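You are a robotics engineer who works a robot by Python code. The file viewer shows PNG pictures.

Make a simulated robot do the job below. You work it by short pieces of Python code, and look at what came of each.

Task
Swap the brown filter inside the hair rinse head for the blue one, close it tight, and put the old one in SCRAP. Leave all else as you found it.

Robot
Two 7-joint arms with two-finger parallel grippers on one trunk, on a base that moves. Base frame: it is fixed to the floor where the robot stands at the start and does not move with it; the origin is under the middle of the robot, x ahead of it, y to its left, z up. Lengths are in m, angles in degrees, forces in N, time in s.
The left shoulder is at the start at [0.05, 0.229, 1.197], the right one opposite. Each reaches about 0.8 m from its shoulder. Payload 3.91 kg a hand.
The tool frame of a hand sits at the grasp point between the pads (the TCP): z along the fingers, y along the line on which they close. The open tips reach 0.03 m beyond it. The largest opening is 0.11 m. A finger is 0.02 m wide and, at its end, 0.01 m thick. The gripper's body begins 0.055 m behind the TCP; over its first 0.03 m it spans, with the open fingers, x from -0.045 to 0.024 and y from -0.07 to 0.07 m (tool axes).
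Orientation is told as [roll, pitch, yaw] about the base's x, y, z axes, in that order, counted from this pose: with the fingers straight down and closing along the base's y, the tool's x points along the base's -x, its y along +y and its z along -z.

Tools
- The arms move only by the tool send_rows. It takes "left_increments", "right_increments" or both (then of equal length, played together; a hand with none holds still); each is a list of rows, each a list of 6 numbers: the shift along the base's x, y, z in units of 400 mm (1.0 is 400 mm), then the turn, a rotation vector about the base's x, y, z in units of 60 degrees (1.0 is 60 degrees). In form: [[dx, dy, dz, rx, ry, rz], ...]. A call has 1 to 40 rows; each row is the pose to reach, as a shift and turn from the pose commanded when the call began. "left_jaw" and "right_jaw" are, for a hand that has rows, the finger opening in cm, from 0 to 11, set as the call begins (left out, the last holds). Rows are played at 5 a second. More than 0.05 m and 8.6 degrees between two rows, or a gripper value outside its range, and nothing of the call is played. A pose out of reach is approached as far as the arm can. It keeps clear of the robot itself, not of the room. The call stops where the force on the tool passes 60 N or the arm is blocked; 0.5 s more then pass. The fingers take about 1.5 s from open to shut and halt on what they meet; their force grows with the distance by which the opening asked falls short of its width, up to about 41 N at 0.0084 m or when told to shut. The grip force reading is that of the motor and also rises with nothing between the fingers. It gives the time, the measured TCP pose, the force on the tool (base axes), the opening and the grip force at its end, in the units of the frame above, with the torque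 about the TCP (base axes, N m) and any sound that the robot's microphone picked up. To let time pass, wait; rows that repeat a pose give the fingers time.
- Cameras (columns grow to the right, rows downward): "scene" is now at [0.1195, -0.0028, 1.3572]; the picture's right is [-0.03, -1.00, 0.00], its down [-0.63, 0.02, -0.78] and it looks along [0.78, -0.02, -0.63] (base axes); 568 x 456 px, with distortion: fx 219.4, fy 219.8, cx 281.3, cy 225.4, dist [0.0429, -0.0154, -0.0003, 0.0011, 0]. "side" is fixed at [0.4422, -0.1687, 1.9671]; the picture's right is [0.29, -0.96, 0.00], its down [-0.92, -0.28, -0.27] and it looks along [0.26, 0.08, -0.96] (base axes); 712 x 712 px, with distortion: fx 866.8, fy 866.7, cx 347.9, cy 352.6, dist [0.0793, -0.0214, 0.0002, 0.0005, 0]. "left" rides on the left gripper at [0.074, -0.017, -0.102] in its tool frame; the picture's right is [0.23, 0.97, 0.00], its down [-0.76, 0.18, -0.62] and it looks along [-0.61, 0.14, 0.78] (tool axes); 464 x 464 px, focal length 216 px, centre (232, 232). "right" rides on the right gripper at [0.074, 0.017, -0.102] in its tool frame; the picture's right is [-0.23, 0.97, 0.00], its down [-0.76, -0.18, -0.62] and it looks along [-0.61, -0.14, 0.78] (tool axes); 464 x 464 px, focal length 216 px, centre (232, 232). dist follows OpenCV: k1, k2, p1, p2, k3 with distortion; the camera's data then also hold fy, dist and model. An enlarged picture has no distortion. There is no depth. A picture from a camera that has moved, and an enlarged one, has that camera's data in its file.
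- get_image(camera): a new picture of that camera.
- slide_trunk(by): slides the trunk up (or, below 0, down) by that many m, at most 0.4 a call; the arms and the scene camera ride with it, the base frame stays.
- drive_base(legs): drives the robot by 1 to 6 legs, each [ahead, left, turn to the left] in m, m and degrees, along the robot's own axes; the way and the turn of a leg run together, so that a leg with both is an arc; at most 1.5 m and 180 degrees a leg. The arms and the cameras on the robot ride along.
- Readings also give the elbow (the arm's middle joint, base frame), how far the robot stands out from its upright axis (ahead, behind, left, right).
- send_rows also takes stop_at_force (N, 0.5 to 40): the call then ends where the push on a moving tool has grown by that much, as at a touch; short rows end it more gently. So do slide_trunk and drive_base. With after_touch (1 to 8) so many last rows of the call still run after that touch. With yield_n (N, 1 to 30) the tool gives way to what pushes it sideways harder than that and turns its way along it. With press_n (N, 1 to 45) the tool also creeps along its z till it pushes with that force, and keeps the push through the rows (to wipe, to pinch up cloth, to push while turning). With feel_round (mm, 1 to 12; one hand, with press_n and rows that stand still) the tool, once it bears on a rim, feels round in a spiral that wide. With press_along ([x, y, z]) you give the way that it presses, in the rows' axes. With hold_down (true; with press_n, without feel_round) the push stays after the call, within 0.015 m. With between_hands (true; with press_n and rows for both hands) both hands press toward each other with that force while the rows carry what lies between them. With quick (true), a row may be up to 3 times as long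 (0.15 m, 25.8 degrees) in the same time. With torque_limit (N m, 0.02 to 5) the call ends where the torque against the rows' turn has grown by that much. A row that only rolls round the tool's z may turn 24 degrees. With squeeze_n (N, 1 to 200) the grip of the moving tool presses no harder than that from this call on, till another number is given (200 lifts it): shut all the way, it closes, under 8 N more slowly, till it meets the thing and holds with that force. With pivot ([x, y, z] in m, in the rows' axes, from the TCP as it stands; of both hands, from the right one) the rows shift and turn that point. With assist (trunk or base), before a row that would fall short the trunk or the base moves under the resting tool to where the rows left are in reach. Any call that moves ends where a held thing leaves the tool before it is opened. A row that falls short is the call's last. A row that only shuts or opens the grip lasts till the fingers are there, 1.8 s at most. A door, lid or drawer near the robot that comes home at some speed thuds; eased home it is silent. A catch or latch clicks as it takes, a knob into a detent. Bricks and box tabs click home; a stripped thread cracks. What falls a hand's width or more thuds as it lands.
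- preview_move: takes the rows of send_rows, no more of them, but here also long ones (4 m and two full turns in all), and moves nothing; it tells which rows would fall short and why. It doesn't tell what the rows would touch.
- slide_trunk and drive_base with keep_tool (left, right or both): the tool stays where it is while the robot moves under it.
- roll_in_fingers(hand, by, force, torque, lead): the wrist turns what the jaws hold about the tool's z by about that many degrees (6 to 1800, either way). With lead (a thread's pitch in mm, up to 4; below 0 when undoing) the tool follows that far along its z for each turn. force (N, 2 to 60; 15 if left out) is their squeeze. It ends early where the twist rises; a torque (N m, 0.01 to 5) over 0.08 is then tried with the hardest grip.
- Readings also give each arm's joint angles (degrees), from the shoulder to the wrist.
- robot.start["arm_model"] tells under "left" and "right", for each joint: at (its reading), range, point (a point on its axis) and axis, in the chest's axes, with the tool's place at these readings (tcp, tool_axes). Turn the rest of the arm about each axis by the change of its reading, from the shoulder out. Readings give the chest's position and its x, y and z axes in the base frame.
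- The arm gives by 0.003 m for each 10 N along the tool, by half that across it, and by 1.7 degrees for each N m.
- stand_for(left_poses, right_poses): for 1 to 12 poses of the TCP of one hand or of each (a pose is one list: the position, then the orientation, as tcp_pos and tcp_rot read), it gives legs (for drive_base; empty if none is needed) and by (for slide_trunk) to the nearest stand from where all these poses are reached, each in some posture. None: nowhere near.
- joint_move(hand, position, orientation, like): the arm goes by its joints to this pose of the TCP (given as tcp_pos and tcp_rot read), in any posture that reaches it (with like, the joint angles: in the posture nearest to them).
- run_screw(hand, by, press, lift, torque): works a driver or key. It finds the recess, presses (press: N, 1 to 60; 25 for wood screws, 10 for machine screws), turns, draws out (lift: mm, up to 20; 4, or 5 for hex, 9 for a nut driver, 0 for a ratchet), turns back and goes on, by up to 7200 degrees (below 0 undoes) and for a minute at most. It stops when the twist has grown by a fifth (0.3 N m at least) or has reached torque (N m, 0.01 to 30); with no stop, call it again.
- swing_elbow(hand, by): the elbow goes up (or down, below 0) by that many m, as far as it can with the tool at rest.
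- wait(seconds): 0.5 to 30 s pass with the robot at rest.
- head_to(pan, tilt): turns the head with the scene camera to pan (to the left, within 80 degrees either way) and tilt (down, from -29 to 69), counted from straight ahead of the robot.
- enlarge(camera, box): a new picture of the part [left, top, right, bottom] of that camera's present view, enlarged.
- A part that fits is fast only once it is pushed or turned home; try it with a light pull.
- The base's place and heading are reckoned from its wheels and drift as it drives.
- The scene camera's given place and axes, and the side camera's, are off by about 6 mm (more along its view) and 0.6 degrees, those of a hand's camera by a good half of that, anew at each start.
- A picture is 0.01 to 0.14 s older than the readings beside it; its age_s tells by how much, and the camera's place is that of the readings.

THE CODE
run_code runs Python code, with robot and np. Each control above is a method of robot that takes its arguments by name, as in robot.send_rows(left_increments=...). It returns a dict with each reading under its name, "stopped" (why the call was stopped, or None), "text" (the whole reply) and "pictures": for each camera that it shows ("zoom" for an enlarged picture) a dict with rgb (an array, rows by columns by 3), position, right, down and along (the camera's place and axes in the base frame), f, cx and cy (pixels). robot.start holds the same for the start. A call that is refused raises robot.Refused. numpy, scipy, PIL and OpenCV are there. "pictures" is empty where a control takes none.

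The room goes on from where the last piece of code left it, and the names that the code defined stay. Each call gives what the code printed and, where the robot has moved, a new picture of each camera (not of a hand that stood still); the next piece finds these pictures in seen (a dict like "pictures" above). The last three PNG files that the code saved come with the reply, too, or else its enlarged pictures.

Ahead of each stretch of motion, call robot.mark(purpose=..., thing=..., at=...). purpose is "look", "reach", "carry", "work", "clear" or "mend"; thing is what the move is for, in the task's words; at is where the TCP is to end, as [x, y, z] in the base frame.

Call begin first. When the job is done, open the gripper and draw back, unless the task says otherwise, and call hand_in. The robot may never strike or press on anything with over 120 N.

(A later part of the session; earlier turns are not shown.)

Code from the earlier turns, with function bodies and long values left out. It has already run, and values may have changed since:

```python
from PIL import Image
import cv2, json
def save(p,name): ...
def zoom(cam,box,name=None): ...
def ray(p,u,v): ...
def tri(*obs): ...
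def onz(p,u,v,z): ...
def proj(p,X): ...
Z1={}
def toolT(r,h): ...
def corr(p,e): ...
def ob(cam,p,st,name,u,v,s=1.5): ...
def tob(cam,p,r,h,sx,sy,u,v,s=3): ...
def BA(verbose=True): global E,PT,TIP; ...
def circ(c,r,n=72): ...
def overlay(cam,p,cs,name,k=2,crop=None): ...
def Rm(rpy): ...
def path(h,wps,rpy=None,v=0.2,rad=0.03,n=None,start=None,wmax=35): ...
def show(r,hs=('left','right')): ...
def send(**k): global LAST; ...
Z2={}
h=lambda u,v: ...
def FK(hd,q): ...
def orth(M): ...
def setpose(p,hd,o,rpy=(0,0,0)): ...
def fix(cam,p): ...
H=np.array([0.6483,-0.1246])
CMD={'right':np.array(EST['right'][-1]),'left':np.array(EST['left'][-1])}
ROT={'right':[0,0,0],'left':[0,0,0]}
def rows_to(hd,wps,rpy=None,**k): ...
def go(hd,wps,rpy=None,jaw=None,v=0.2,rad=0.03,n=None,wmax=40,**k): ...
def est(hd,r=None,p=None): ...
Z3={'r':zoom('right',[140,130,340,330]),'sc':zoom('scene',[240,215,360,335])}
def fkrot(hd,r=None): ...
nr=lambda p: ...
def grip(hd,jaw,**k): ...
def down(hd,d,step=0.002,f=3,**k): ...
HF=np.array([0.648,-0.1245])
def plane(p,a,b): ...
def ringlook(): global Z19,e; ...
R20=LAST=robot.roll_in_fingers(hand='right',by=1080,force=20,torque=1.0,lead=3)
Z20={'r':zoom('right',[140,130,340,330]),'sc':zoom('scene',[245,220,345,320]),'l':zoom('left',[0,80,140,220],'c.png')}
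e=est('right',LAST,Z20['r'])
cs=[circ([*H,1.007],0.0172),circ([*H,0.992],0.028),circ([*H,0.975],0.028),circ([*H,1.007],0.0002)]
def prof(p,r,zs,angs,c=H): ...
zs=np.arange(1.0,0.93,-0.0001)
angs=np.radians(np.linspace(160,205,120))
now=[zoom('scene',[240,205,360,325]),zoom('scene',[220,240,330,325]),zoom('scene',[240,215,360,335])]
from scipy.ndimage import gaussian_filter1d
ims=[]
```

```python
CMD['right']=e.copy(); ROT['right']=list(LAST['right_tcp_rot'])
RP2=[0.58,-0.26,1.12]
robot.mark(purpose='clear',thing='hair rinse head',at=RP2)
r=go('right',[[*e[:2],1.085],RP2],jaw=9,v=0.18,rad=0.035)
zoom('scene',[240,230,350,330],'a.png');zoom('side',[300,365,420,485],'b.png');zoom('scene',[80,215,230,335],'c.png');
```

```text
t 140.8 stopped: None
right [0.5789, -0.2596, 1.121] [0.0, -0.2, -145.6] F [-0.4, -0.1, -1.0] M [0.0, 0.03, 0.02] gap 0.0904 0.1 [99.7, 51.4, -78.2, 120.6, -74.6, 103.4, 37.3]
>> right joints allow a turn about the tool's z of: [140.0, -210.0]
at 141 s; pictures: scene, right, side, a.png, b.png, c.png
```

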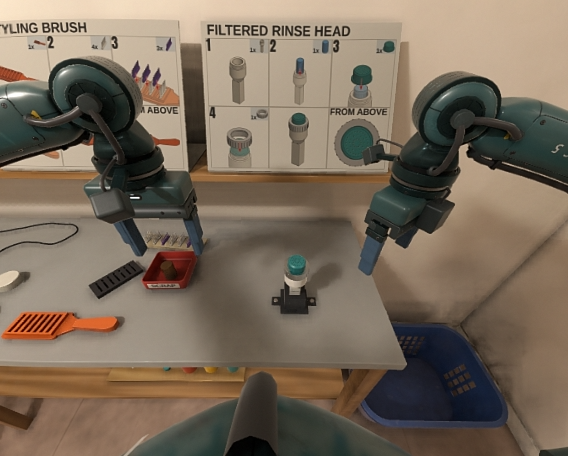

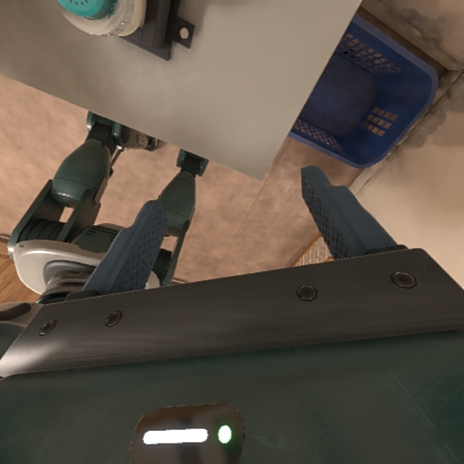

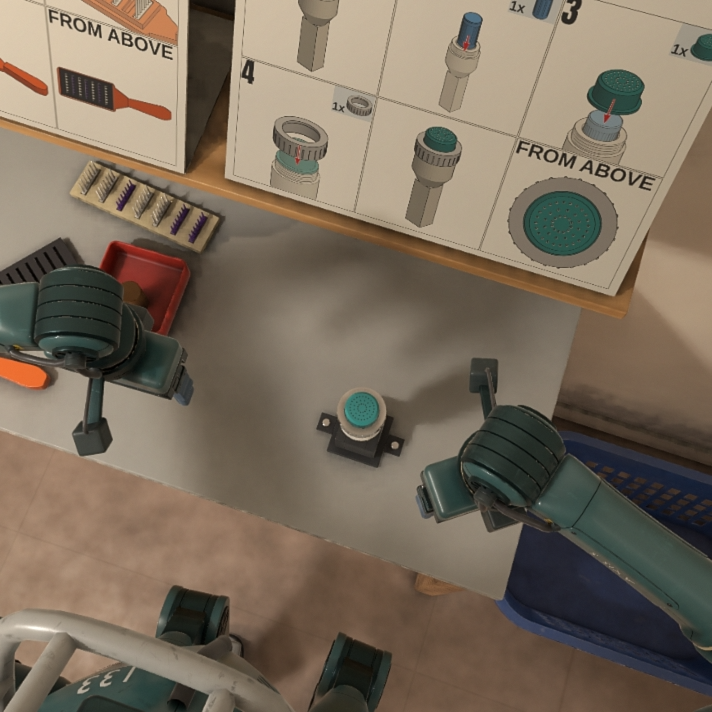

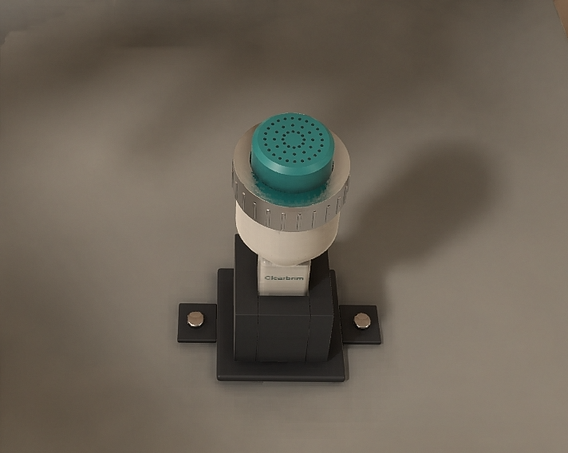

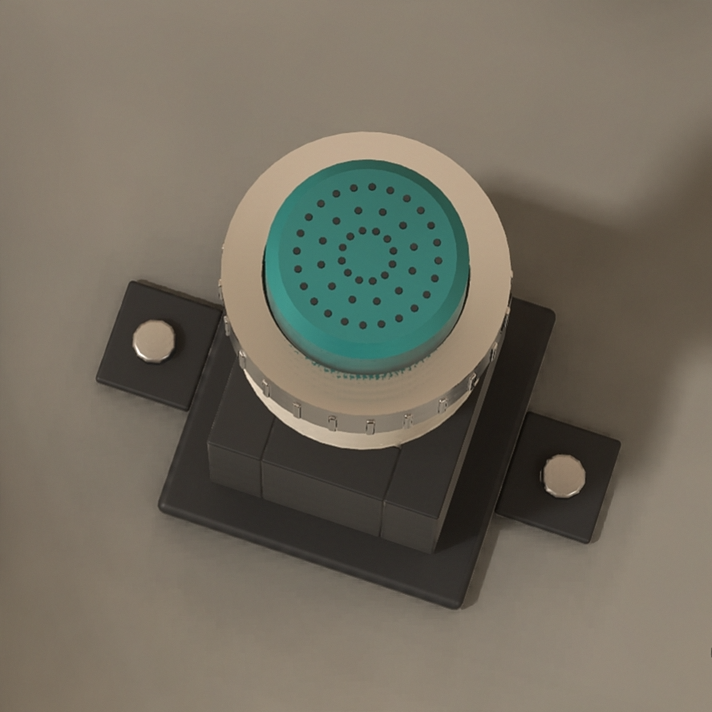

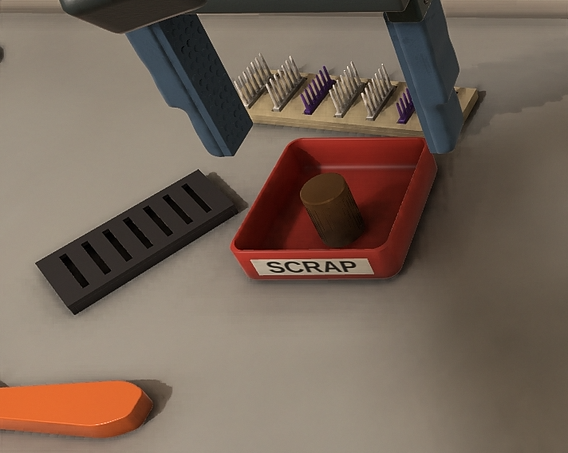

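Request:
hand_in()

```text
Handed in.
```

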